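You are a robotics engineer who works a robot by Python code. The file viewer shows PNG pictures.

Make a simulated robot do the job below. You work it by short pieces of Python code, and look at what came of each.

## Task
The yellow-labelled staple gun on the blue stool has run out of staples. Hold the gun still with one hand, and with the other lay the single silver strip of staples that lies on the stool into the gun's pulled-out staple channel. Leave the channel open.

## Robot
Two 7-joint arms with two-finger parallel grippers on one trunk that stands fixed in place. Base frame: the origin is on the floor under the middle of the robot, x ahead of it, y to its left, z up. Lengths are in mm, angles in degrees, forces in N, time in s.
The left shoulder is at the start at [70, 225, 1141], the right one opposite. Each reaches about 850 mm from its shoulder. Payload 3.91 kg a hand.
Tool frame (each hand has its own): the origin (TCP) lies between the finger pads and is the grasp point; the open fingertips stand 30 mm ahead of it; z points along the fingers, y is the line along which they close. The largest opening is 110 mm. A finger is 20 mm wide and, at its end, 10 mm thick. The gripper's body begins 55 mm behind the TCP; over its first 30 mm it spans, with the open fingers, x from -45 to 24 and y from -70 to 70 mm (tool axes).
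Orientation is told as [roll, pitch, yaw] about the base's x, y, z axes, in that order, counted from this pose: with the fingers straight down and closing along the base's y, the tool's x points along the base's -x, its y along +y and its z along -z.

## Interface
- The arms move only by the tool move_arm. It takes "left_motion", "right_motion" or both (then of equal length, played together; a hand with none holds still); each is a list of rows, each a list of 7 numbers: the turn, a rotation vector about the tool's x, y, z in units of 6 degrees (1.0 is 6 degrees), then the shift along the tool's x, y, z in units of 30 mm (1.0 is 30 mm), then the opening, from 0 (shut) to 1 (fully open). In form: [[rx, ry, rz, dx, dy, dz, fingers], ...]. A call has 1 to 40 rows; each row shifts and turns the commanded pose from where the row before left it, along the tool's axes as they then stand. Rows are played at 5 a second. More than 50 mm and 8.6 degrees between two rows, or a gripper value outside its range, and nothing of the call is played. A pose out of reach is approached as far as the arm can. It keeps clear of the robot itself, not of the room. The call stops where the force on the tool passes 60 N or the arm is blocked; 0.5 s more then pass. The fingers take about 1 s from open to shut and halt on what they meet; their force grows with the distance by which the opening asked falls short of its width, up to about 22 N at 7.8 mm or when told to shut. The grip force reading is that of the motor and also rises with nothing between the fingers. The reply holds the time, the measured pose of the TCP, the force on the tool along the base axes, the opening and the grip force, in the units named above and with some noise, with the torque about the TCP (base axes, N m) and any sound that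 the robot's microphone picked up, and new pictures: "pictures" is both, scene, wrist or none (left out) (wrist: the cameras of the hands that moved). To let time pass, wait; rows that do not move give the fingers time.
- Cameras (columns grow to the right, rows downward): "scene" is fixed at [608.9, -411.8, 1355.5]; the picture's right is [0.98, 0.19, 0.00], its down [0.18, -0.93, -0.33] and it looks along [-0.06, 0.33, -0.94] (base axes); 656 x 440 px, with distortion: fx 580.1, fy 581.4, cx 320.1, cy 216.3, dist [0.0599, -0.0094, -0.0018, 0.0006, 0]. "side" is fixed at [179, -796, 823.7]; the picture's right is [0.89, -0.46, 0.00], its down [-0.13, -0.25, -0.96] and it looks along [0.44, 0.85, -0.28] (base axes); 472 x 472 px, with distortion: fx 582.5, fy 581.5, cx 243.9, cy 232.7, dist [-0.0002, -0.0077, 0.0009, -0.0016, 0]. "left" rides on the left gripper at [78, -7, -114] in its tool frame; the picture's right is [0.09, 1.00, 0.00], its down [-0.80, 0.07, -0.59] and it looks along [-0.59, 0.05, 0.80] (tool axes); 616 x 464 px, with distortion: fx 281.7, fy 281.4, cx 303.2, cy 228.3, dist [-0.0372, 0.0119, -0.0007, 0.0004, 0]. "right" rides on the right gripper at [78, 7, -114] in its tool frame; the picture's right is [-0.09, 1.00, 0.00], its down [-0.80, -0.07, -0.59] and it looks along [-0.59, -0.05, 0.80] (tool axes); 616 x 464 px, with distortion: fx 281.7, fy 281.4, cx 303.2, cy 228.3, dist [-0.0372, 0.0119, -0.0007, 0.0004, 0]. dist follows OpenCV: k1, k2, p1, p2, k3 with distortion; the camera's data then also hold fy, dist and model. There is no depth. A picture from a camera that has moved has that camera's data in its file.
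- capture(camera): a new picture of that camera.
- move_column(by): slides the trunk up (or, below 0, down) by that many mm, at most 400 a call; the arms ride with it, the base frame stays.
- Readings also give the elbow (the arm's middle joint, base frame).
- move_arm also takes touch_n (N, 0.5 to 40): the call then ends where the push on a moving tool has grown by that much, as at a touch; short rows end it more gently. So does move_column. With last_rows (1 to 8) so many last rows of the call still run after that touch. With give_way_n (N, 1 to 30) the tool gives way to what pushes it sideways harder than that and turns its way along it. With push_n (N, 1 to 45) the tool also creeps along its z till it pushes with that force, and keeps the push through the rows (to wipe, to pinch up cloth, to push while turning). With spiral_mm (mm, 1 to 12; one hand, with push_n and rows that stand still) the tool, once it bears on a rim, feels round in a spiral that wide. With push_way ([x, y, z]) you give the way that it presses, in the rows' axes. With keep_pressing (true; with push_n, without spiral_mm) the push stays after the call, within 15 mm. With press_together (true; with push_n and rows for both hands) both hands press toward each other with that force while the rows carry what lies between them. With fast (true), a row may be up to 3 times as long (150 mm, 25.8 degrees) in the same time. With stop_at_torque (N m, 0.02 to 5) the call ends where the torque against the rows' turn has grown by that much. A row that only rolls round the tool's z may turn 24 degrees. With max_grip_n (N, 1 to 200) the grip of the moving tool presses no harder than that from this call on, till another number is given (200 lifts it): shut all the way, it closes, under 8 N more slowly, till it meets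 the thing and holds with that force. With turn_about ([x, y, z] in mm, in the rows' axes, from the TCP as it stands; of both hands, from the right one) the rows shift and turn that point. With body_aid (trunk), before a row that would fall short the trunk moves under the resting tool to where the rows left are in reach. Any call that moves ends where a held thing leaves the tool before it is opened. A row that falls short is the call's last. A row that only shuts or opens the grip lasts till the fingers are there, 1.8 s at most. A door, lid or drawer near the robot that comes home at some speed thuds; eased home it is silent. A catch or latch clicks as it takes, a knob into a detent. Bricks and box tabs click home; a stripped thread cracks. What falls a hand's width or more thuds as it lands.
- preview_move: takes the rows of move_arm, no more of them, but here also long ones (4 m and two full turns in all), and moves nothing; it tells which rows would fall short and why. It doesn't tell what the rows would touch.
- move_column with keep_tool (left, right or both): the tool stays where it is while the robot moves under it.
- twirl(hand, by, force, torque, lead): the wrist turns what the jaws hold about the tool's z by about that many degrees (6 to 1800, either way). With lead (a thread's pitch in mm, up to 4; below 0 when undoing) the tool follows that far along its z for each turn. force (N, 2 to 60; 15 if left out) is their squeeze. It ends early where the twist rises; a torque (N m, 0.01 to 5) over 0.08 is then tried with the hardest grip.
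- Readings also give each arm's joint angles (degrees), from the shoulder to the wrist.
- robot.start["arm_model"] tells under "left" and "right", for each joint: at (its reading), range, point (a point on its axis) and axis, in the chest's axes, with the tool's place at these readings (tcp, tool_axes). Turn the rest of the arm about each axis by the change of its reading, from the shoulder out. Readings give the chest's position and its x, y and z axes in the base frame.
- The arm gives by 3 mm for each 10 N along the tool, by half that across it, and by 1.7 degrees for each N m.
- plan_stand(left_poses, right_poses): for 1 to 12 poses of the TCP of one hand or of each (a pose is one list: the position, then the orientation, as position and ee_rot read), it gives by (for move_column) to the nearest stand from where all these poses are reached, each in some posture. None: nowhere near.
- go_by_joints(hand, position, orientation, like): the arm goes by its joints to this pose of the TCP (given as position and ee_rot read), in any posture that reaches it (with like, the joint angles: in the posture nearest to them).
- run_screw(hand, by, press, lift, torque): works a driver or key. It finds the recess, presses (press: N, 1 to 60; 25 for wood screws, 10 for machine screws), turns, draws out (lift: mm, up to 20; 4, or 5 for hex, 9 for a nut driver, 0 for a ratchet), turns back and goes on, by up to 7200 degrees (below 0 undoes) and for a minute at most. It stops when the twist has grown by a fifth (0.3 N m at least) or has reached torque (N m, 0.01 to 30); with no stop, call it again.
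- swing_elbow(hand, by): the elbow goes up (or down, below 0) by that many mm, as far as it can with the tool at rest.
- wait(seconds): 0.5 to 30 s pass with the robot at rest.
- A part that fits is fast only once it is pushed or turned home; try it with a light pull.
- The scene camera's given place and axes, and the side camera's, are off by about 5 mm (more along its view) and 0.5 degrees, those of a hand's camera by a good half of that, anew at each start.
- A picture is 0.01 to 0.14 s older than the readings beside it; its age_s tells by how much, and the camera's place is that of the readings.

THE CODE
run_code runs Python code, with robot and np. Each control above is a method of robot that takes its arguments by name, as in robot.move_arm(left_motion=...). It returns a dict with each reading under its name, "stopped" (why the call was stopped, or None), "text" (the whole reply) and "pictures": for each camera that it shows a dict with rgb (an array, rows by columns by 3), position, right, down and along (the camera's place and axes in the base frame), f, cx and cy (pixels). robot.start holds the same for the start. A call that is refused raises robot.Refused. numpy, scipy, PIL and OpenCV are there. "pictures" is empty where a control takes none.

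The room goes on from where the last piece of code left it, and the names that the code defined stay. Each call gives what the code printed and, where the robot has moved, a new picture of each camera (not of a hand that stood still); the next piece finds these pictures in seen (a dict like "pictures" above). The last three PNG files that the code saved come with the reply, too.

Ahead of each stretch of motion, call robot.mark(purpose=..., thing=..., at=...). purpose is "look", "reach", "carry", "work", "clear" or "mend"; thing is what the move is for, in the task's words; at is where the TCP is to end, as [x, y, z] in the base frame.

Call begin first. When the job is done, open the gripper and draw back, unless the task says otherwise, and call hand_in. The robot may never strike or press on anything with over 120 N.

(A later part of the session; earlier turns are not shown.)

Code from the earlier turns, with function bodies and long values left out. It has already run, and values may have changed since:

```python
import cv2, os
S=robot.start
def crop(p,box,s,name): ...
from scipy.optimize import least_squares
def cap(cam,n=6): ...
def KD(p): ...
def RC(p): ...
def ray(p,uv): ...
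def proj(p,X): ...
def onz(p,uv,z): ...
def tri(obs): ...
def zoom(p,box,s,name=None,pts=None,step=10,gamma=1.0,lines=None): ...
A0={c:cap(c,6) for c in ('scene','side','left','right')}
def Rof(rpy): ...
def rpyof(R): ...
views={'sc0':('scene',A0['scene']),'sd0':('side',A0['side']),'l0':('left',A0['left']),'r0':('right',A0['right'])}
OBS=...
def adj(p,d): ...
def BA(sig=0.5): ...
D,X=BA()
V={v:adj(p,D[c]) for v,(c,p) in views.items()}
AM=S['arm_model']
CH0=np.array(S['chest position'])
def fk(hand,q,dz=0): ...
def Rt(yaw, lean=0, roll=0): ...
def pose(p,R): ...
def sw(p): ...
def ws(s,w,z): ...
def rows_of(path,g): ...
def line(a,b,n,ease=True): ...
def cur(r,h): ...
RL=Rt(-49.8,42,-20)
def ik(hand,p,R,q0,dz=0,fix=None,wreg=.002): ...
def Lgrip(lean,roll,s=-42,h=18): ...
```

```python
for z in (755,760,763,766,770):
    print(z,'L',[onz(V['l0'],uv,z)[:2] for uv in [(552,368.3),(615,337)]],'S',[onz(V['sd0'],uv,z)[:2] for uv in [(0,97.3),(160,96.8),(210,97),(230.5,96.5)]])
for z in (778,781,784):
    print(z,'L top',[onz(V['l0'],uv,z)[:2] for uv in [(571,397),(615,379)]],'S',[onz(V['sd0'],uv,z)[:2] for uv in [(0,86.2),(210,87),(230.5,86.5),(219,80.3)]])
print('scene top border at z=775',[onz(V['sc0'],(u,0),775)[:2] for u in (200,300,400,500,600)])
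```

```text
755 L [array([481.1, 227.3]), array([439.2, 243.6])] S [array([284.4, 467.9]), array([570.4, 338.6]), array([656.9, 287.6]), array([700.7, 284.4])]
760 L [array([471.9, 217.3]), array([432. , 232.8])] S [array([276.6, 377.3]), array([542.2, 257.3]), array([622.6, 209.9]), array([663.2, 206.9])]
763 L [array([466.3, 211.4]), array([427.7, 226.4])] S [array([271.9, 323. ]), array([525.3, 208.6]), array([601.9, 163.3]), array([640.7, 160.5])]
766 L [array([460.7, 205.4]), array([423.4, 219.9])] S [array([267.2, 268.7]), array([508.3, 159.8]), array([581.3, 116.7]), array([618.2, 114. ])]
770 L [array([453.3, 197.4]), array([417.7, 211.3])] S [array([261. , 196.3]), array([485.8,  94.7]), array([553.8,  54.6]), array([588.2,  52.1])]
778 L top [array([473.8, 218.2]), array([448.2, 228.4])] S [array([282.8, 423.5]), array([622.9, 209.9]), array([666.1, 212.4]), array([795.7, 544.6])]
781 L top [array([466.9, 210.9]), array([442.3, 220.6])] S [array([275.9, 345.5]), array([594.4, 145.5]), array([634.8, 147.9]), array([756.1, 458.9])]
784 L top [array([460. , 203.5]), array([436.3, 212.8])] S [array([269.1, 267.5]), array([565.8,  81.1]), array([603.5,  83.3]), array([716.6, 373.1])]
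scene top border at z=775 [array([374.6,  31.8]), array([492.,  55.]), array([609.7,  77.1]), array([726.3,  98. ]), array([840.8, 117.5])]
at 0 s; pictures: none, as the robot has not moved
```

```python
def tabdist(p):
    a=-(np.array([.375,.927])@(p[:2]-[464,209]));b=np.array([.927,-.375])@(p[:2]-[633,140]);c=max(763-p[2],p[2]-880)
    return np.linalg.norm(np.maximum([a,b,c],0))
def armtab(pts):
    ch=[pts[1],pts[3],pts[4],pts[5],pts[6]]
    return [round(min(tabdist(a+(b-a)*t) for t in np.linspace(0,1,9))) for a,b in zip(ch[:-1],ch[1:])]
def emu(hand,path,q,dzs,show=2):
    for i,((p,R),dz) in enumerate(zip(path,dzs)):
        q,e=ik(hand,p,R,q,dz,wreg=.02);pts=fk(hand,q,dz)[2]
        if i%show==0 or i==len(path)-1: print(i,round(dz),p,q,round(e,1),'elb',pts[3],armtab(pts) if hand=='left' else '')
    return q
LI=(np.array([575,-75,750.]),Rt(-49.8,42,0))
RI=(np.array([600,-329,750.]),Rt(138.8))
l1=line(cur(S,'left'),LI,21);r1=line(cur(S,'right'),RI,21)
dn=np.array([0,0,-180.])
LG=Lgrip(42,12,-30,17);LP=(ws(-22,106,552),Rt(-49.8,42,-3))
lp=l1+[LI]*4+line((LI[0]+dn,LI[1]),LP,5)+line(LP,LG,4)[1:]
dzs=[0]*22+[-45,-90,-135,-180]+[-360]*10
emu('left',lp,S['left_joint angles'],dzs)
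a=(RI[0]+dn,RI[1]);b=(np.array([600,-329,493.]),RI[1]);a2=(np.array([590,-310,555.]),RI[1]);c=(ws(62,0,555),Rt(130.2));d=(ws(62,0,521),Rt(130.2))
rp=r1+[RI]*4+line(a,b,3)+line(b,a2,2)[1:]+line(a2,c,7)[1:]+line(c,d,2)[1:]
dzr=[0]*22+[-45,-90,-135,-180]+[-360]*(len(rp)-26)
emu('right',rp,S['right_joint angles'],dzr)
rel=lambda P,Z:[(p-[0,0,z],R) for (p,R),z in zip(P,Z)]
L=rel(lp,dzs);Rr=rel(rp,dzr);L+= [L[-1]]*(len(Rr)-len(L));print(len(L))
print(robot.preview_move(left_motion=rows_of(L,.5),right_motion=rows_of(Rr,.3))['text'])
```

```text
0 0 [374.3  32.9 739.2] [   0.7    4.   -37.   109.    12.1 -107.7   25.4] 0.0 elb [ 90.6 234.4 841.9] [116, 116, 195, 197]
2 0 [386.4  26.4 739.9] [   1.4    3.3  -36.8  108.1   11.7 -105.1   22.7] 0.0 elb [ 94.2 230.7 842. ] [119, 119, 195, 198]
4 0 [402.9  17.5 740.7] [   2.2    2.2  -36.4  106.7   11.2 -101.4   18.7] 0.0 elb [ 98.5 225.1 842.4] [122, 122, 196, 199]
6 0 [422.9   6.8 741.8] [  2.8   0.5 -35.1 104.9   9.9 -96.7  13.9] 0.0 elb [101.8 216.3 842.8] [129, 129, 196, 199]
8 0 [445.1  -5.2 743. ] [  3.2  -2.  -32.8 102.7   7.3 -91.4   8.7] 0.0 elb [104.3 204.1 843.7] [139, 139, 194, 198]
10 0 [468.7 -17.8 744.3] [  3.6  -5.  -29.6 100.    3.5 -85.6   3.3] 0.0 elb [106.7 189.3 845.4] [150, 152, 189, 196]
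12 0 [492.5 -30.6 745.6] [  4.3  -8.3 -25.8  96.8  -1.3 -79.7  -1.9] 0.0 elb [110.7 173.2 848.3] [162, 166, 183, 191]
14 0 [515.5 -43.  746.8] [  5.5 -11.5 -21.5  93.   -7.  -74.2  -6.4] 0.0 elb [117.5 158.3 852.4] [172, 175, 175, 185]
16 0 [536.7 -54.4 747.9] [  7.6 -14.  -17.4  88.9 -13.  -69.2  -9.9] 0.0 elb [127.7 146.9 857.2] [178, 165, 165, 177]
18 0 [555.1 -64.3 748.9] [  9.9 -15.9 -13.8  84.6 -17.9 -64.9 -13. ] 0.0 elb [139.5 138.7 862.2] [181, 156, 156, 171]
20 0 [569.6 -72.1 749.7] [ 12.3 -16.9 -11.1  80.8 -21.8 -61.4 -15.1] 0.0 elb [151.  134.4 866.6] [181, 148, 148, 165]
22 -45 [575. -75. 750.] [ 14.2 -19.2  -9.5  84.7 -25.5 -66.8 -13.6] 0.0 elb [159.  123.7 827.9] [177, 144, 144, 163]
24 -135 [575. -75. 750.] [ 20.5 -23.   -6.1  90.8 -40.5 -79.1   0.9] 0.0 elb [185.8 106.2 755.8] [161, 131, 131, 163]
26 -360 [575. -75. 570.] [ 31.5 -22.9  -1.1  86.6 -73.8 -81.8  33.9] 0.0 elb [232.3 108.3 556.8] [132, 132, 132, 170]
28 -360 [616.3 -67.1 563.2] [ 37.8 -18.1  -1.3  77.1 -66.9 -75.2  29.3] 0.0 elb [261.3 131.6 568.9] [132, 117, 117, 149]
30 -360 [668.2 -57.3 554.7] [ 46.2 -14.2  -1.   62.7 -58.6 -67.8  21.7] 0.0 elb [294.6 151.4 595.1] [130, 105, 105, 125]
32 -360 [686.5 -54.9 541.4] [ 49.6 -13.1  -0.1  54.8 -55.4 -63.9  18.4] 0.0 elb [306.2 157.2 607.6] [128, 109, 109, 123]
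34 -360 [691.1 -57.1 510.3] [ 50.9 -13.2   2.9  46.7 -53.2 -60.2  15. ] 0.0 elb [310.1 158.  612.7] [128, 135, 135, 142]
35 -360 [692.7 -57.9 499.6] [ 51.6 -13.1   4.1  43.4 -52.2 -58.9  13.5] 0.0 elb [312.4 158.6 615.7] [127, 145, 144, 150]
0 0 [ 357.2 -263.5  760.9] [ 51.5  65.4 -69.9 118.4 -83.5 -20.6 138.9] 0.0 elb [ 186.2 -489.6 1058.7] 
2 0 [ 371.9 -267.5  760.2] [ 53.2  64.3 -70.6 115.2 -83.4 -19.8 128.6] 0.0 elb [ 192.5 -486.8 1058.8] 
4 0 [ 391.9 -272.9  759.3] [ 55.7  62.7 -72.  110.8 -83.1 -18.6 114.6] 0.0 elb [ 201.7 -482.5 1059.7] 
6 0 [ 416.  -279.3  758.3] [ 58.8  60.7 -74.  105.3 -82.5 -17.3  97.7] 0.0 elb [ 213.7 -476.7 1061.5] 
8 0 [ 442.9 -286.6  757.1] [ 62.3  58.1 -76.6  98.8 -81.8 -15.7  78.8] 0.0 elb [ 227.9 -469.  1064.4] 
10 0 [ 471.4 -294.3  755.8] [ 66.1  55.1 -79.9  91.5 -80.6 -13.6  58.8] 0.0 elb [ 244.  -459.4 1068.9] 
12 0 [ 500.2 -302.1  754.5] [ 71.2  51.7 -85.5  83.8 -78.4 -10.3  38.9] 0.0 elb [ 262.2 -447.7 1078.3] 
14 0 [ 528.1 -309.6  753.2] [ 77.2  47.7 -93.7  76.1 -75.2  -5.2  20.3] 0.0 elb [ 281.8 -433.  1092.5] 
16 0 [ 553.7 -316.5  752.1] [  82.6   43.  -102.8   68.5  -71.5    1.4    4. ] 0.0 elb [ 301.  -414.9 1107.2] 
18 0 [ 575.9 -322.5  751.1] [  86.6   37.9 -111.7   61.5  -67.6    8.7   -9.3] 0.0 elb [ 318.  -394.3 1119.5] 
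20 0 [ 593.4 -327.2  750.3] [  89.    33.2 -119.5   55.5  -64.    15.7  -18.9] 0.0 elb [ 331.1 -374.4 1127.1] 
22 -45 [ 600. -329.  750.] [  95.8   33.3 -123.3   58.   -66.2   19.7  -21.4] 0.0 elb [ 330.3 -375.6 1112. ] 
24 -135 [ 600. -329.  750.] [ 105.7   35.1 -121.8   61.6  -76.1   21.9  -23.2] 0.0 elb [ 319.3 -383.2 1065.7] 
26 -360 [ 600. -329.  570.] [ 108.6   35.1 -117.9   59.9  -83.1   21.5  -26.4] 0.0 elb [ 316.1 -382.6  854.4] 
28 -360 [ 600.  -329.   515.8] [ 103.8   35.4 -119.9   61.   -76.2   20.3  -23.7] 0.0 elb [ 320.3 -384.4  832.9] 
30 -360 [ 595.  -319.5  524. ] [ 103.5   36.5 -116.    63.   -78.9   17.7  -23. ] 0.0 elb [ 317.8 -388.6  831.8] 
32 -360 [ 586.  -285.1  555. ] [ 105.3   36.1 -111.    67.8  -83.7   15.8  -17.7] 0.0 elb [ 317.1 -386.4  841.6] 
34 -360 [ 573.4 -206.5  555. ] [ 104.4   30.7 -107.7   73.7  -83.7   14.7   -3.4] 0.0 elb [ 331.6 -361.3  842.5] 
36 -360 [ 559.4 -119.2  555. ] [ 103.2   21.4 -104.6   74.7  -83.9   14.4   10.2] 0.0 elb [ 350.7 -316.3  842.1] 
38 -360 [549.7 -58.3 555. ] [ 102.6   13.3 -103.4   72.2  -83.9   14.8   18. ] 0.0 elb [ 361.1 -274.9  841.8] 
40 -360 [549.7 -58.3 521. ] [  98.2   13.5 -103.    71.6  -82.    11.1   17.8] 0.0 elb [ 364.7 -275.6  819.5] 
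41
left hand would fall short: row 25 (row 25: the arm would meet the robot's body; short by 7.0 mm and 0.0 degrees; another posture of the arm reaches the last pose; with body_aid the robot looks for a place from which the rows are in reach)
at 0 s; pictures: scene, side
```

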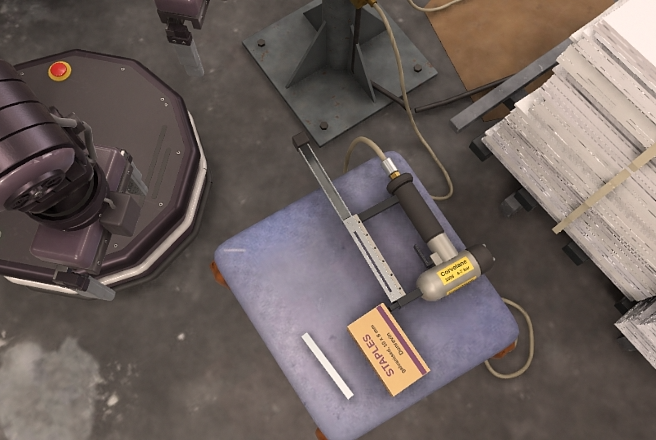

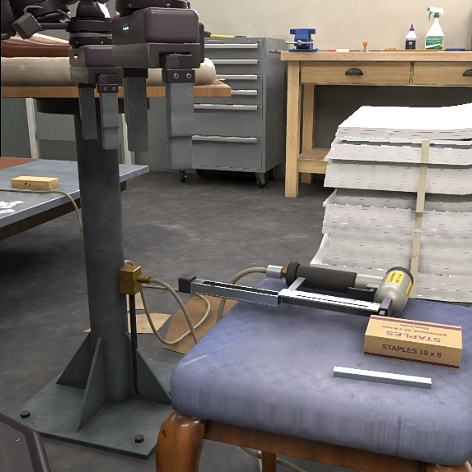

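```python
def plan(li,keep,ride,zr=750,zl=750):
    LI=(np.array([li[0],li[1],zl],float),Rt(-49.8,42,0));RI=(np.array([600,-329,zr],float),Rt(138.8))
    l1=line(cur(S,'left'),LI,14);r1=line(cur(S,'right'),RI,14);dn=np.array([0,0,-ride])
    lp=l1+[LI]*4+line((LI[0]+dn,LI[1]),LP,5)[1:]+line(LP,LG,4)[1:]
    a=(RI[0]+dn,RI[1])
    rp=r1+[RI]*4+[a]*5+line(a,b,3)[1:]+line(b,a2,2)[1:]+line(a2,c,7)[1:]+line(c,d,2)[1:]+[(d[0]+[0,0,70],d[1])]
    n=len(rp);lp+=[lp[-1]]*(n-len(lp))
    Z=[0]*15+list(-keep*np.arange(1,5)/4)+[-keep-ride]*(n-19)
    return robot.preview_move(left_motion=rows_of(rel(lp,Z),.5),right_motion=rows_of(rel(rp,Z),.3))['text']
for li,k,r_ in (((600,-70),160,180),((615,-68),160,180),((615,-68),180,180),((600,-70),140,180),((575,-75),160,180)):
    print(li,k,r_,plan(li,k,r_))
```

```text
(600, -70) 160 180 every row is in reach
(615, -68) 160 180 every row is in reach
(615, -68) 180 180 every row is in reach
(600, -70) 140 180 every row is in reach
(575, -75) 160 180 every row is in reach
at 0 s; pictures: scene, side
```

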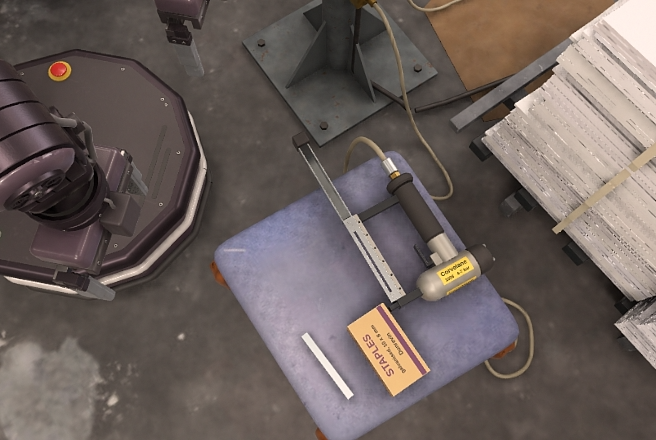

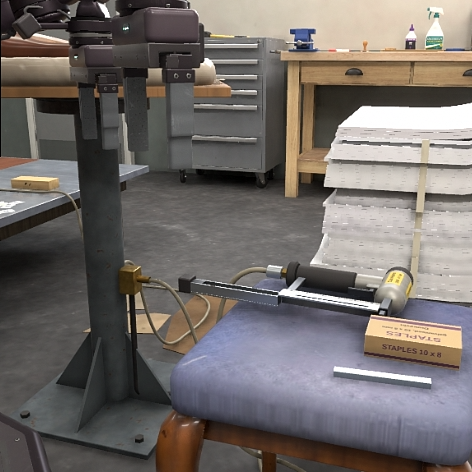

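```python
LI=(np.array([610,-69,750.]),Rt(-49.8,42,0));RI=(np.array([600,-329,750.]),Rt(138.8))
robot.mark(purpose='reach',thing='staple gun (left hand) and strip of staples (right hand)',at=[600,-329,750])
r=robot.move_arm(left_motion=rows_of(line(cur(S,'left'),LI,22),np.linspace(.97,.52,22)),right_motion=rows_of(line(cur(S,'right'),RI,22),np.linspace(.96,.26,22)))
print(r['text']);r_1=r
```

```text
t: 6.3
left_position: [609.1, -67.8, 749.4]
left_ee_rot: [0.1, -42.0, -49.7]
left_ft_force: [0.2, 0.1, -0.3]
left_ft_torque: [0.03, 0.0, -0.01]
left_finger_gap: 55.8
left_grasp_force: 0.1
left_joint angles: [23.4, -7.9, -16.3, 71.4, -34.7, -53.1, 4.0]
left_elbow: [203.5, 178.4, 877.3]
right_position: [598.4, -328.4, 750.6]
right_ee_rot: [-0.1, 0.2, 138.7]
right_ft_force: [0.2, -0.7, -0.4]
right_ft_torque: [0.01, 0.0, 0.03]
right_finger_gap: 29.1
right_grasp_force: 0.1
right_joint angles: [86.0, 34.2, -111.0, 53.8, -68.6, 10.4, -26.5]
right_elbow: [326.5, -377.8, 1116.7]
left joints allow a turn about the tool's z of: [290.0, 0.0]
right joints allow a turn about the tool's z of: [210.0, -160.0]
trunk travel left (down, up): [-636.0, 304.0]
chest position: [4.2, -1.7, 1141.0]
chest axes: [[1.0, 0.0, -0.0046], [0.0, 1.0, 0.0015], [0.0046, -0.0015, 1.0]]
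at 6 s; pictures: scene, right, left, side
```

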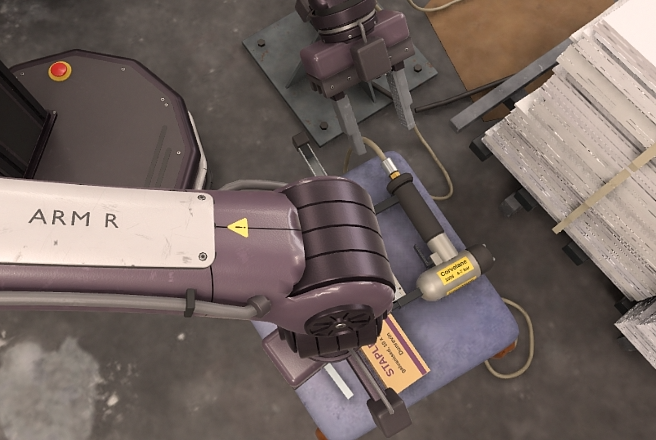

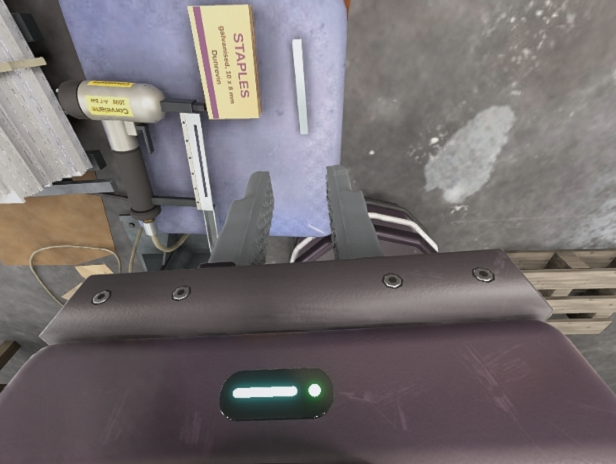

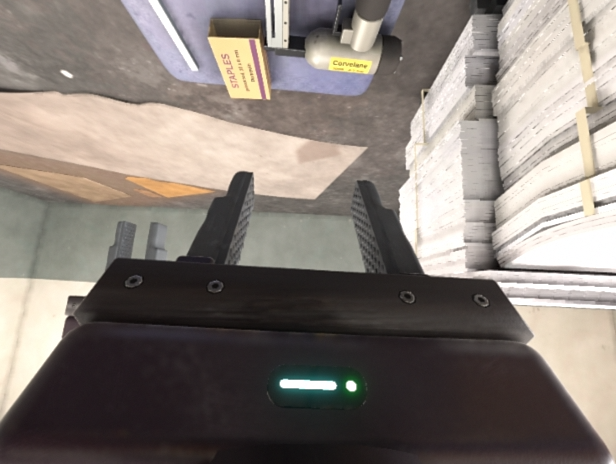

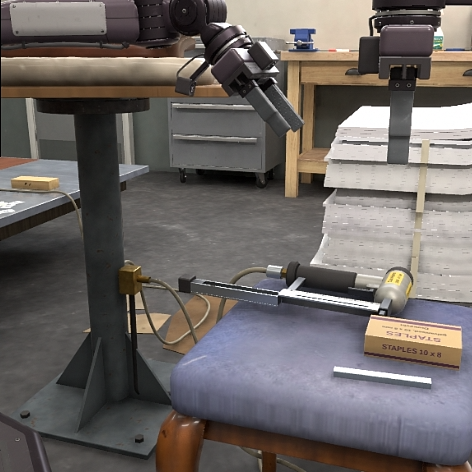

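```python
A1={c:cap(c,5) for c in ('left','right','side','scene')}
q=r_1['left_joint angles'];pts=fk('left',q)[2];print(pts,armtab(pts))
for dz in (-55,-110,-165):
    for q2 in (-15,-8,-2,4):
        qq,e=ik('left',LI[0],LI[1],q,dz,(1,q2));pts=fk('left',qq,dz)[2];print(dz,qq,round(e,1),pts[3],pts[4],armtab(pts),armtab(pts-[0,0,60]))
zoom(A1['side'],(0,0,320,150),4,'a.png',step=20,gamma=.7)
names=list(X)
zoom(A1['right'],(60,0,330,250),5,'b.png',step=20,pts=proj(adj(A1['right'],D['right']),[X[n] for n in names]))
zoom(A1['left'],(140,0,410,110),5,'c.png',step=20,pts=proj(adj(A1['left'],D['left']),[X[n] for n in names]))
```

```text
[[  70.8  155.4 1141.7]
 [  70.8  225.4 1141.7]
 [ 106.2  213.  1059.8]
 [ 206.1  178.6  877.4]
 [ 477.5   90.2  887.3]
 [ 522.6   30.7  894.2]
 [ 546.7    2.6  853.5]] [125, 105, 105, 144]
-55 [ 23.5 -15.   -8.9  76.5 -35.2 -63.8  -1.6] 0.0 [204.3 144.8 829.7] [479.9  82.  870.7] [151, 112, 112, 144] [146, 112, 112, 144]
-55 [ 27.4  -8.  -15.6  74.9 -43.6 -58.5  14. ] 0.0 [224.2 178.1 832.5] [493.   93.3 878.8] [119, 96, 96, 144] [119, 96, 96, 144]
-55 [ 31.4  -2.  -23.   73.9 -47.9 -52.7  26. ] 0.0 [242.7 206.9 840.8] [502.6  98.7 889. ] [85, 85, 88, 144] [85, 85, 88, 144]
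-55 [ 36.4   3.9 -32.1  73.5 -49.9 -46.1  37.3] 0.0 [262.3 235.2 855.2] [509.8 100.2 901.1] [51, 51, 86, 144] [51, 51, 84, 144]
-110 [ 28.5 -14.9  -7.9  79.4 -48.5 -69.1  12.9] 0.0 [226.4 145.7 787.1] [495.6  90.6 865.4] [142, 98, 98, 144] [138, 98, 98, 144]
-110 [ 32.8  -8.  -14.5  77.6 -56.4 -62.5  28. ] 0.0 [247.6 178.6 793.1] [508.7  99.3 877.5] [109, 85, 85, 144] [112, 85, 85, 144]
-110 [ 36.8  -2.  -22.   76.8 -59.5 -55.9  38.7] 0.0 [265.2 207.3 803.1] [516.2 102.2 890. ] [76, 76, 80, 144] [79, 77, 79, 144]
-110 [ 41.7   4.  -31.   76.6 -60.3 -48.5  48.4] 0.0 [283. 236. 819.] [520.7 101.8 903.2] [43, 43, 81, 144] [43, 43, 78, 144]
-165 [ 36.7 -15.   -5.9  78.7 -67.  -72.2  32.5] 0.0 [259.6 145.7 756.7] [518.5  98.8 867.9] [134, 82, 82, 144] [133, 82, 82, 144]
-165 [ 40.7  -8.  -13.8  77.4 -71.4 -64.1  44.7] 0.0 [278.7 178.8 764.6] [527.  102.7 883.5] [98, 75, 75, 144] [106, 75, 75, 144]
-165 [ 44.3  -2.1 -21.8  77.3 -71.9 -56.5  52.9] 0.0 [293.4 207.1 775.4] [530.1 102.9 896.7] [66, 66, 75, 144] [77, 69, 74, 144]
-165 [ 48.9   4.  -31.   77.7 -70.6 -48.3  60.5] 0.0 [308.  236.  792.2] [530.4 100.7 909.8] [34, 34, 81, 144] [45, 42, 75, 144]
at 6 s; pictures: a.png, b.png, c.png
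```

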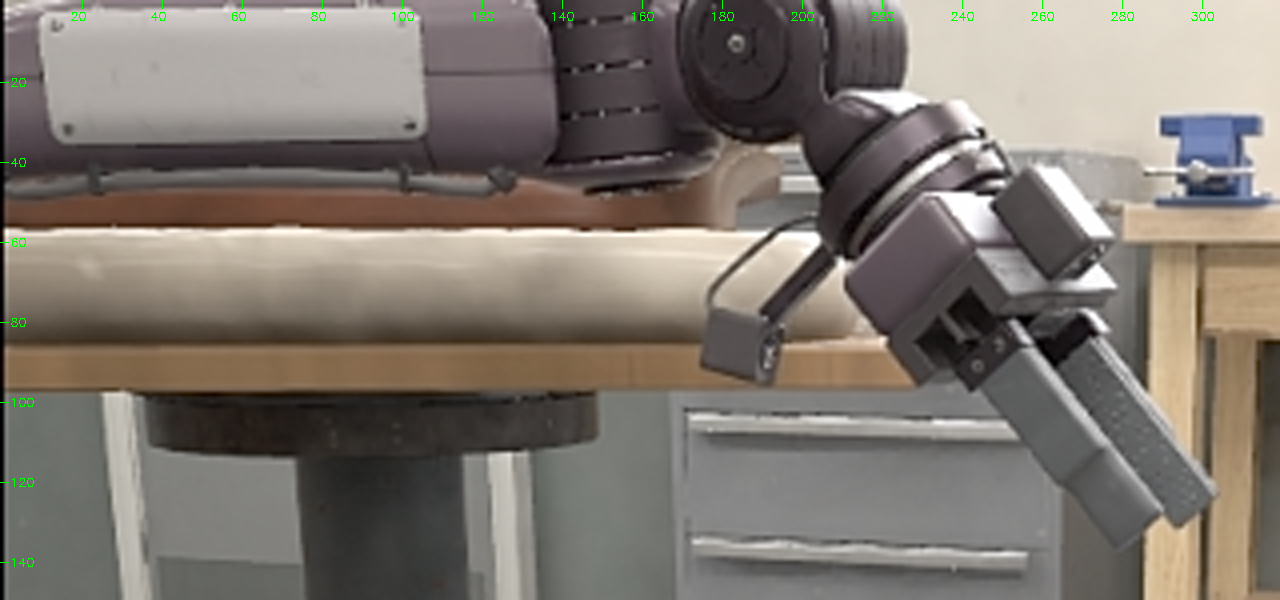

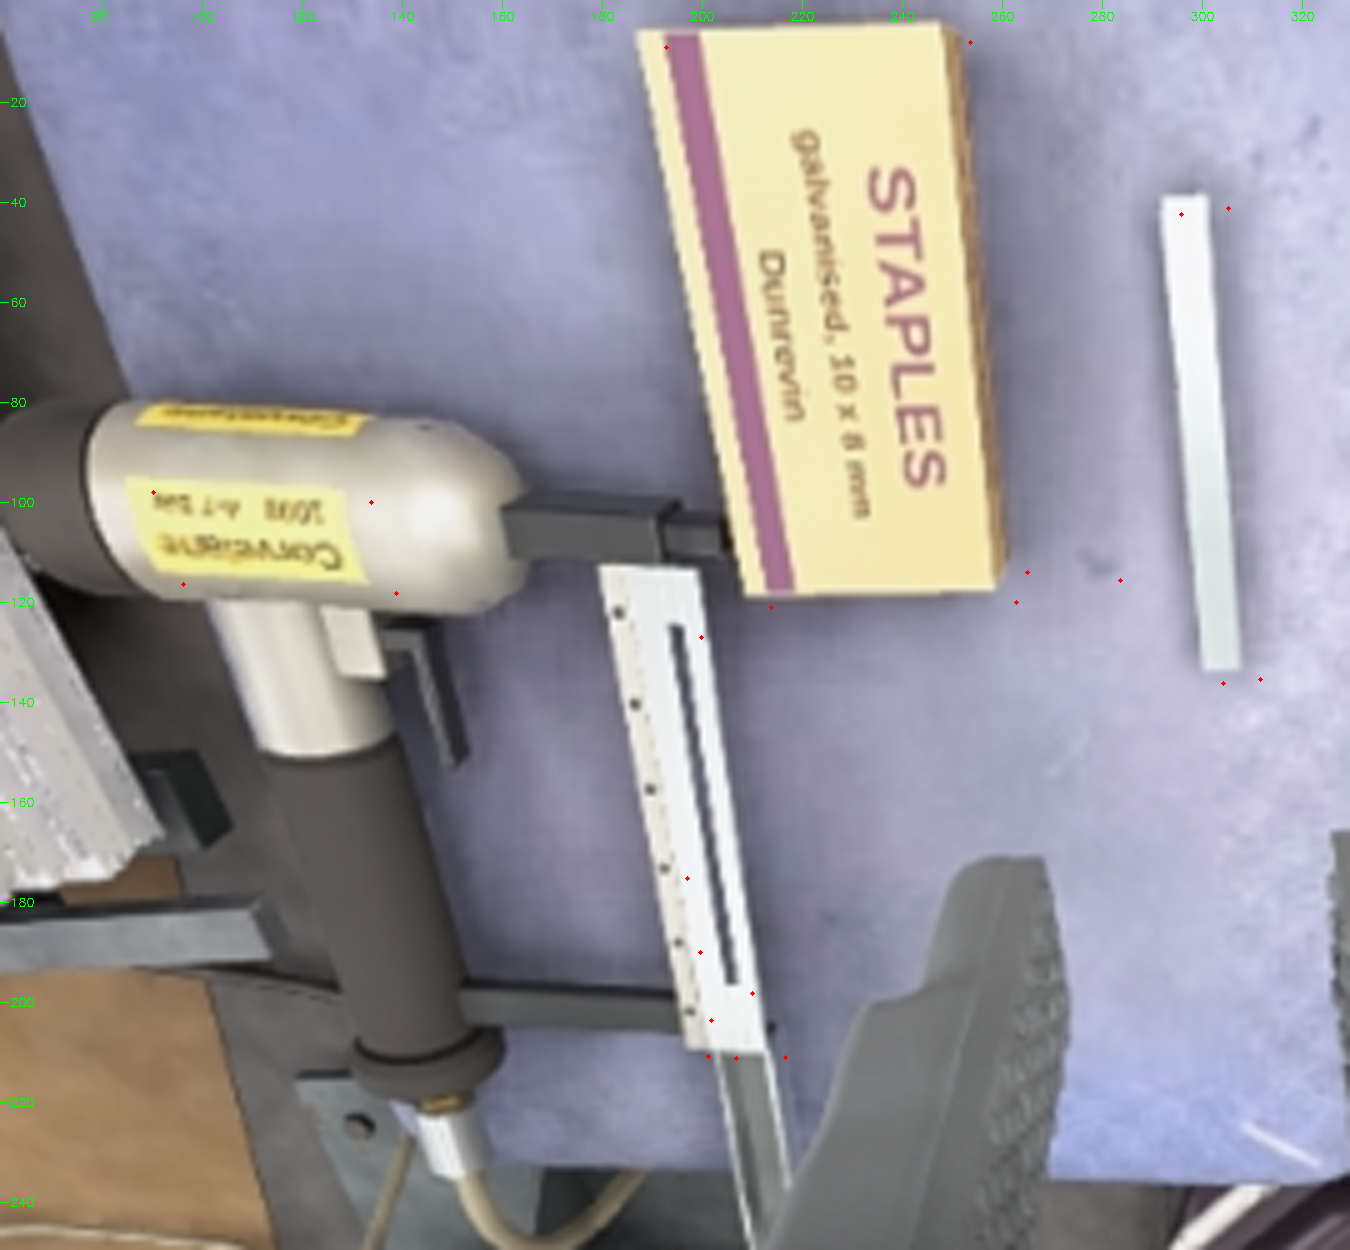

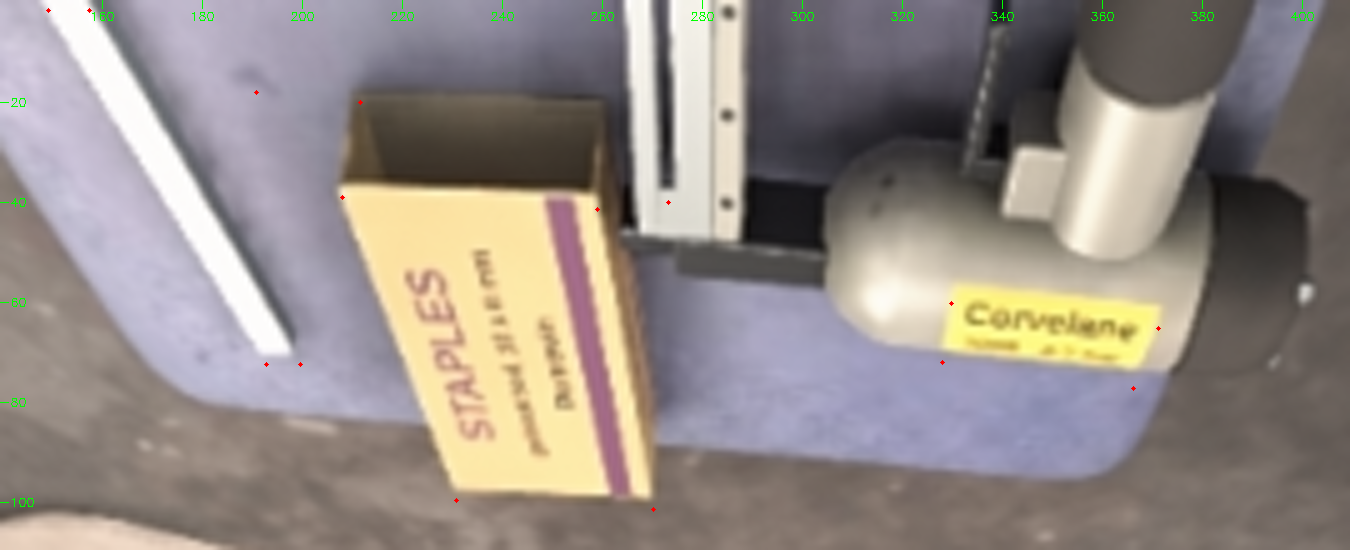

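```python
def add(v,cam,p,box0,s,d):
    views[v]=(cam,p)
    for n,(a,b) in d.items(): OBS.setdefault(n,{})[v]=((a+.5)/s-.5+box0[0],(b+.5)/s-.5+box0[1])
add('r1','right',A1['right'],(60,0),5,dict(sC=(1160,196),sD=(1208,194),sB=(1202,670),sA=(1241,669),bG=(637,31),bH=(940,22),bF=(745,597),bE=(996,590),
  lab3=(124,476),lab2=(343,489),lab4=(155,571),lab1=(369,584),slot2=(676,624),slot1=(732,984),rv3=(665,869),rv2=(678,943),rv1=(690,1012),mF=(686,1048),cFm=(716,1051),cNm=(767,1051),mark=(1098,564)))
add('l1','left',A1['left'],(140,0),5,dict(sD=(257,356),sC=(293,356),bE=(338,184),bF=(597,193),bH=(453,490),bG=(652,498),bE0=(355,91),slot2=(668,189),lab1=(951,284),lab4=(1161,306)))
np.set_printoptions(precision=2)
D,X=BA()
robot.mark(purpose='reach',thing='staple gun (left hand) and strip of staples (right hand)',at=[600,-329,570])
r=robot.move_column(by=-180);print(r['text']);r_2=r
```

```text
rms px 0.22842537152913334
scene [ 0.63 -0.64  3.04 -0.2  -0.1  -0.28]
side [-0.08  0.24 -6.7   0.34 -0.05 -0.13]
left [ 3.91  0.42 -2.37  0.14 -0.07 -0.32]
right [ 1.74  1.46  3.98  0.23 -0.03 -0.12]
sA [ 557.17 -294.24  463.77] [0.53 0.46 2.12]
sB [ 564.38 -286.33  464.3 ] [0.55 0.46 2.13]
sC [ 649.67 -361.69  464.44] [0.88 0.63 2.19]
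sD [ 642.01 -370.13  464.13] [0.85 0.66 2.19]
bE [ 622.82 -269.71  485.89] [0.74 0.46 2.06]
bF [ 669.35 -224.09  486.34] [0.93 0.59 2.13]
bG [ 751.41 -308.77  486.37] [1.34 0.62 2.25]
bH [ 704.55 -354.37  486.38] [1.13 0.66 2.18]
bE0 [ 623.37 -269.61  456.52] [0.85 0.62 2.22]
cNc [494.33   3.61 486.31] [0.66 1.22 2.3 ]
cFc [506.57  13.75 486.8 ] [0.69 1.29 2.34]
cNm [ 587.76 -108.11  486.16] [0.67 0.85 2.18]
cFm [599.39 -97.74 487.76] [0.73 0.91 2.23]
kON [480.14  18.43 490.35] [0.68 1.28 2.31]
kOF [496.52  32.97 491.68] [0.75 1.37 2.47]
kIF [509.25  18.69 490.65] [0.69 1.31 2.32]
kIN [492.77   4.62 490.35] [0.68 1.24 2.31]
mF [606.99 -93.93 490.17] [0.76 0.92 2.23]
rv1 [ 613.31 -106.79  490.63] [0.77 0.88 2.22]
rv2 [ 628.59 -125.32  490.7 ] [0.81 0.83 2.22]
rv3 [ 644.17 -143.9   490.8 ] [0.86 0.84 2.27]
slot1 [ 609.24 -124.05  490.31] [0.75 0.82 2.16]
slot2 [ 678.58 -206.98  490.12] [0.96 0.63 2.13]
lab1 [ 739.87 -168.15  500.79] [1.24 0.8  2.17]
lab2 [ 754.47 -184.33  499.9 ] [1.35 0.96 2.37]
lab3 [ 794.47 -151.06  501.48] [1.58 1.17 2.47]
lab4 [ 781.01 -133.57  501.  ] [1.43 0.95 2.24]
mark [ 603.57 -285.77  456.67] [0.69 0.49 2.22]
t: 9.0
left_position: [608.5, -68.4, 571.8]
left_ee_rot: [0.1, -42.0, -49.7]
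left_ft_force: [-0.2, 0.1, 0.3]
left_ft_torque: [-0.01, 0.01, 0.01]
left_finger_gap: 55.8
left_grasp_force: 0.1
left_joint angles: [23.6, -8.2, -16.0, 71.3, -34.7, -53.4, 3.7]
left_elbow: [204.1, 176.7, 693.6]
right_position: [598.3, -326.8, 571.6]
right_ee_rot: [-0.1, 0.2, 138.7]
right_ft_force: [-0.9, 0.1, -0.1]
right_ft_torque: [0.03, -0.01, 0.04]
right_finger_gap: 29.1
right_grasp_force: 0.1
right_joint angles: [86.2, 34.1, -111.4, 53.7, -68.5, 10.7, -26.4]
right_elbow: [327.9, -378.9, 937.8]
trunk travel left (down, up): [-456.0, 484.0]
chest position: [4.9, -0.3, 960.6]
chest axes: [[1.0, 0.0, -0.0046], [0.0, 1.0, 0.0014], [0.0046, -0.0014, 1.0]]
at 9 s; pictures: scene, right, left, side
```

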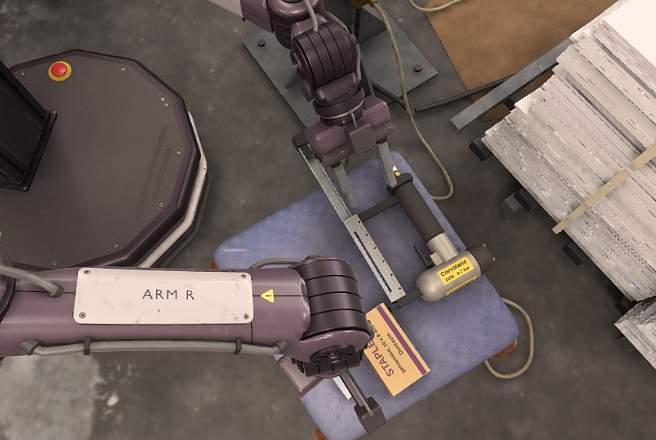

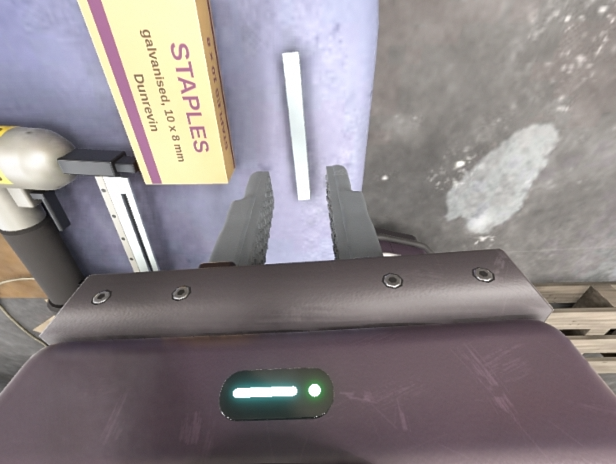

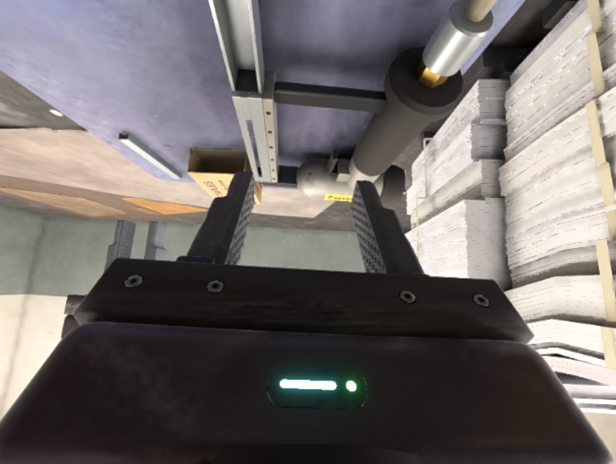

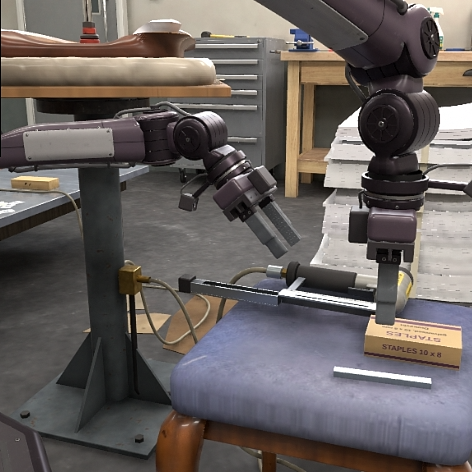

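```python
A2={c:cap(c,6) for c in ('left','right','side','scene')}
r=robot.move_column(by=-165,keep_tool='both');print(r['text']);r_3=r
print(armtab(fk('left',r['left_joint angles'],r['chest position'][2]-CH0[2])[2]))
A3={c:cap(c,6) for c in ('left','right','side','scene')}
XX=[X[n] for n in X]
zoom(A2['right'],(80,30,370,280),4,'a.png',step=20,pts=proj(adj(A2['right'],D['right']),XX))
zoom(A2['left'],(100,0,320,220),5,'b.png',step=20,pts=proj(adj(A2['left'],D['left']),XX))
zoom(A2['left'],(280,0,510,220),5,'c.png',step=20,gamma=.6,pts=proj(adj(A2['left'],D['left']),XX))
```

```text
t: 10.1
left_position: [609.0, -67.1, 569.8]
left_ee_rot: [0.1, -42.0, -49.7]
left_ft_force: [-0.2, 0.0, -0.2]
left_ft_torque: [0.02, 0.0, 0.0]
left_finger_gap: 55.8
left_grasp_force: 0.0
left_joint angles: [23.9, -8.9, -14.9, 73.3, -36.5, -55.9, 5.0]
left_elbow: [204.9, 174.1, 681.9]
left hand out of reach, approached as far as the arm can: row 1
right_position: [599.4, -328.0, 572.9]
right_ee_rot: [-0.1, 0.2, 138.8]
right_ft_force: [0.6, -0.1, 0.0]
right_ft_torque: [0.03, 0.02, 0.02]
right_finger_gap: 29.1
right_grasp_force: 0.0
right_joint angles: [88.3, 35.0, -111.3, 55.6, -70.2, 10.8, -25.9]
right_elbow: [324.0, -382.2, 928.6]
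trunk travel left (down, up): [-437.0, 503.0]
chest position: [4.5, -0.5, 942.7]
chest axes: [[1.0, 0.0, -0.0047], [0.0, 1.0, 0.0014], [0.0047, -0.0014, 1.0]]
[130, 120, 120, 151]
at 10 s; pictures: scene, side, a.png, b.png, c.png
```

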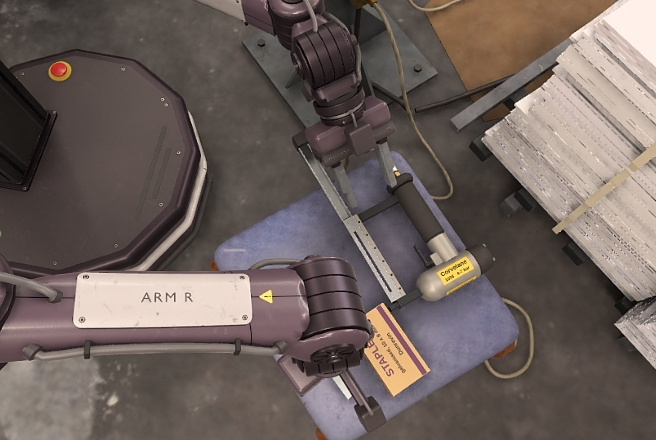

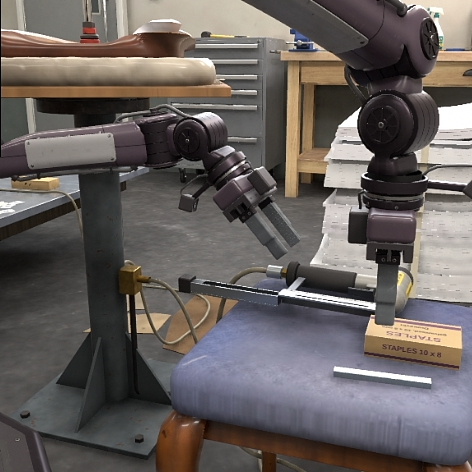

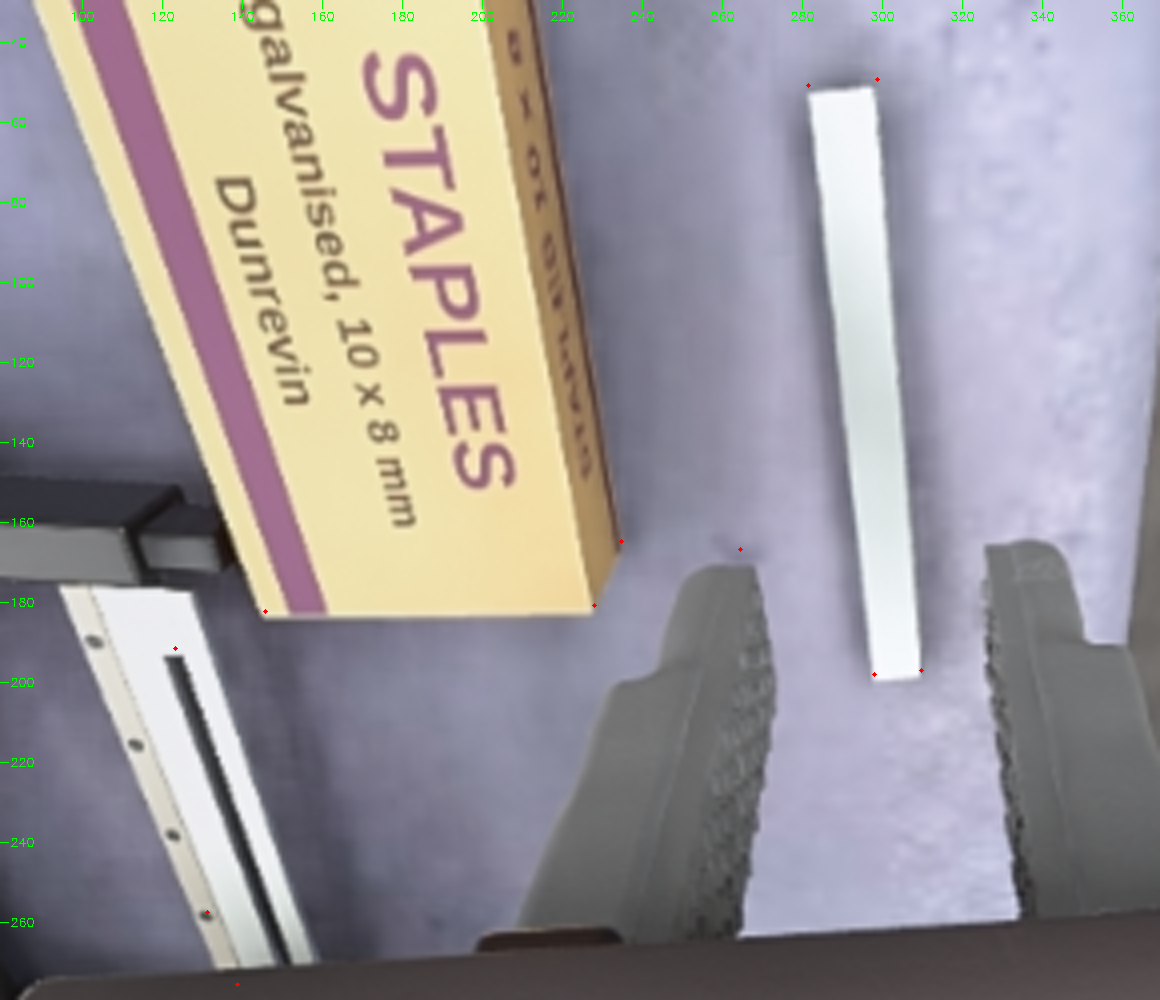

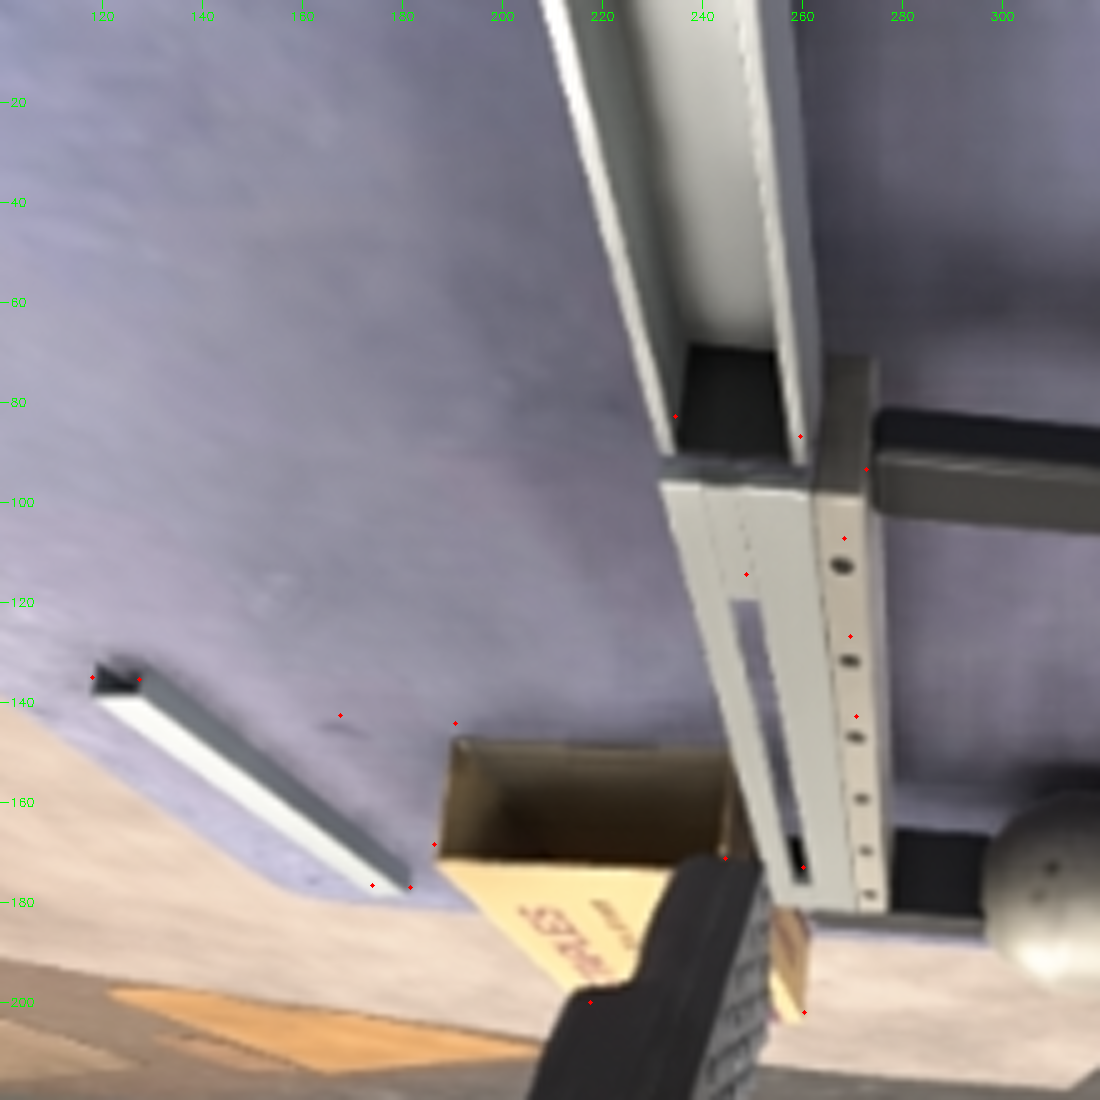

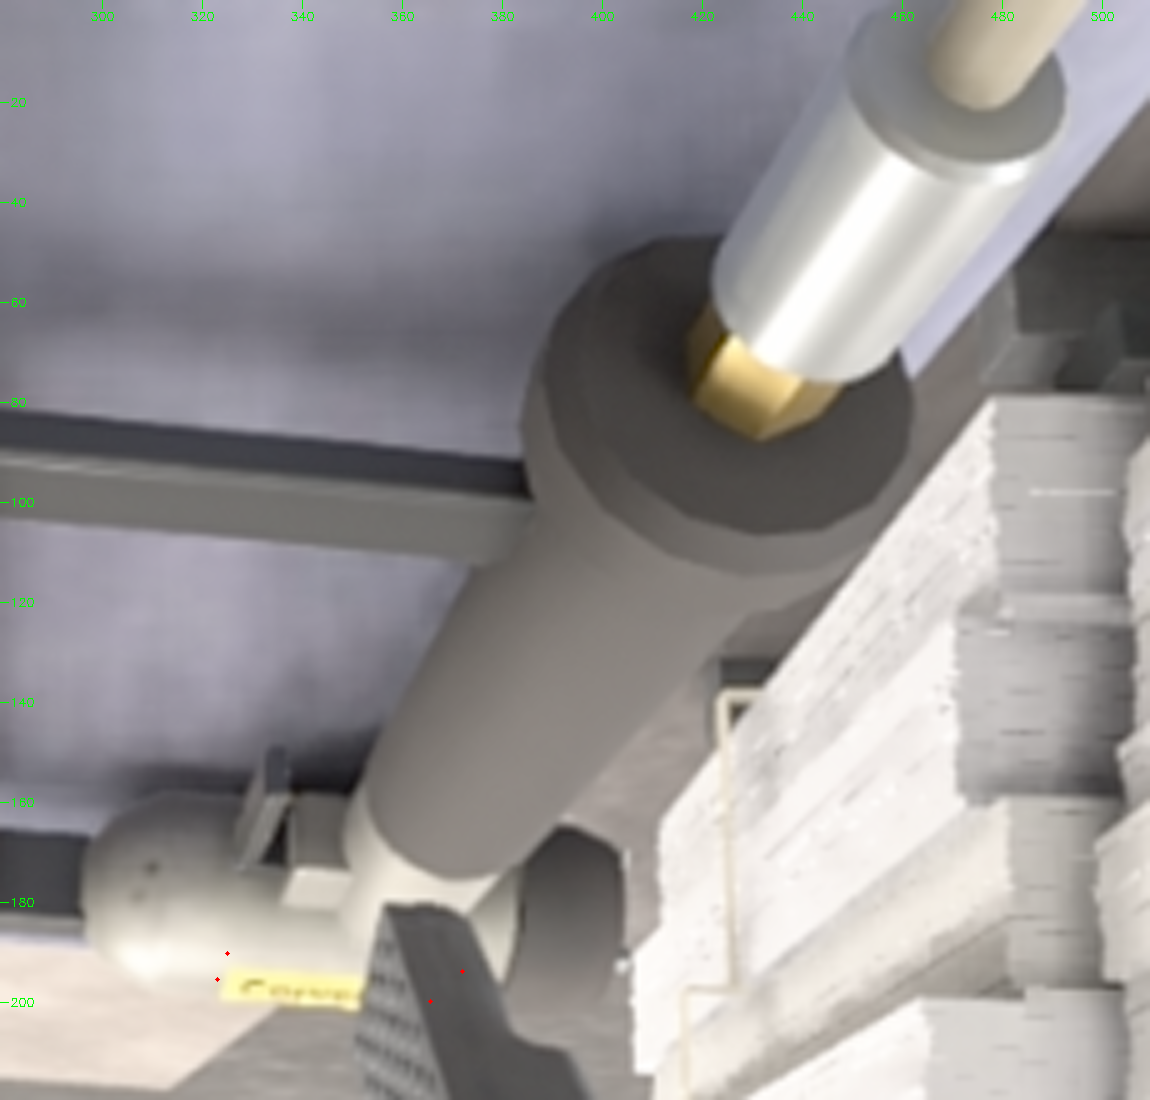

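```python
add('r2','right',A2['right'],(80,30),4,dict(sC=(807,92),sD=(874,86),sB=(873,681),sA=(920,678),bF=(263,619),bE=(593,613),bE0=(621,549),slot2=(173,655),rv3=(207,915),rv4=(173,835),rv5=(136,745),rv6=(94,641)))
add('l2','left',A2['left'],(100,0),5,dict(sA=(92,694),sB=(139,696),sD=(373,895),sC=(410,897),bE=(437,858),bE0=(453,736),mF=(865,494),rv1=(842,566),rv2=(849,661),rv3=(856,737),rv4=(862,799),rv5=(866,851),rv6=(869,895),slot1=(745,600),slot2=(802,884),cNm=(667,453),cFm=(799,463),mark=(340,727),flN=(688,343)))
OBS.pop('flN')
add('sc0','scene',A0['scene'],(335,145),7,dict(rv4=(338,813),rv5=(395,908),rv6=(454,1003)))
add('r1','right',A1['right'],(60,0),5,dict(rv4=(650,789),rv5=(635,704),rv6=(619,612)))
add('l1','left',A1['left'],(140,0),5,dict(rv4=(728,13),rv5=(727,115),rv6=(727,203)))
D,X=BA()
for c in ('left','right'): print(c,A2[c]['position'],A3[c]['position'],[robot.capture(camera=c)['pictures'][c]['position'] for i in range(3)])
print({k:v for k,v in robot.capture(camera='left').items() if k!='pictures'})
Lc=cur(r_3,'left');Rc=cur(r_3,'right');upv=np.array([0,0,147])
print(robot.preview_move(left_motion=rows_of(line(Lc,(Lc[0]+upv,Lc[1]),15,False),.52),right_motion=rows_of(line(Rc,(Rc[0]+upv,Rc[1]),15,False),.26))['text'])
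```

```text
rms px 0.232825493327049
scene [ 0.92 -0.05  5.69 -0.28 -0.04 -0.29]
side [-0.22 -2.91 -2.43  0.31 -0.07 -0.04]
left [ 2.85 -1.44 -1.11  0.66  0.13 -0.33]
right [ 1.85  2.26  2.96  0.45 -0.04 -0.08]
sA [ 556.89 -293.67  469.09] [0.33 0.36 1.01]
sB [ 564.02 -285.91  469.52] [0.33 0.37 1.01]
sC [ 648.49 -360.68  470.06] [0.43 0.44 0.98]
sD [ 641.02 -368.94  469.7 ] [0.43 0.44 0.98]
bE [ 621.98 -269.43  490.87] [0.38 0.39 0.99]
bF [ 667.96 -224.35  491.39] [0.46 0.5  1.08]
bG [ 749.15 -308.48  491.95] [0.59 0.57 1.13]
bH [ 702.84 -353.59  491.8 ] [0.56 0.54 1.08]
bE0 [ 622.26 -269.4   462.  ] [0.42 0.45 1.02]
cNc [494.32   1.71 491.07] [0.63 0.69 1.51]
cFc [506.44  11.73 491.61] [0.66 0.74 1.55]
cNm [ 586.9  -109.46  491.75] [0.44 0.48 1.11]
cFm [598.68 -98.67 492.32] [0.48 0.51 1.12]
kON [480.21  16.4  495.06] [0.64 0.71 1.54]
kOF [496.41  30.77 496.46] [0.72 0.78 1.73]
kIF [509.09  16.62 495.45] [0.66 0.73 1.53]
kIN [492.76   2.73 495.06] [0.65 0.71 1.54]
mF [606.1  -94.86 494.52] [0.49 0.51 1.12]
rv1 [ 612.43 -107.82  495.5 ] [0.49 0.51 1.11]
rv2 [ 627.61 -126.26  495.68] [0.5  0.51 1.1 ]
rv3 [ 643.16 -144.98  495.45] [0.47 0.53 1.03]
slot1 [ 608.45 -124.89  495.19] [0.47 0.49 1.09]
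slot2 [ 677.05 -207.58  495.23] [0.46 0.49 1.02]
lab1 [ 737.73 -169.06  505.92] [0.61 0.62 1.19]
lab2 [ 752.29 -185.11  505.2 ] [0.7  0.83 1.46]
lab3 [ 791.87 -152.19  506.84] [0.82 0.97 1.57]
lab4 [ 778.39 -134.98  506.31] [0.68 0.67 1.25]
mark [ 602.86 -285.39  461.83] [0.42 0.45 1.04]
rv4 [ 658.65 -163.26  495.45] [0.46 0.5  1.03]
rv5 [ 673.99 -181.71  495.59] [0.47 0.51 1.03]
rv6 [ 689.53 -200.23  495.55] [0.49 0.52 1.03]
left [516.4  29.3 604.9] [517.5  28.7 603.2] [array([517.5,  28.7, 603.2]), array([517.5,  28.7, 603.2]), array([517.5,  28.7, 603.2])]
right [ 653.6 -383.6  685.9] [ 653.5 -382.5  687.4] [array([ 653.5, -382.5,  687.4]), array([ 653.5, -382.5,  687.4]), array([ 653.5, -382.5,  687.4])]
{'stopped': None, 'text': 'taken', 'taken': ''}
every row is in reach
at 10 s; pictures: scene, side
```

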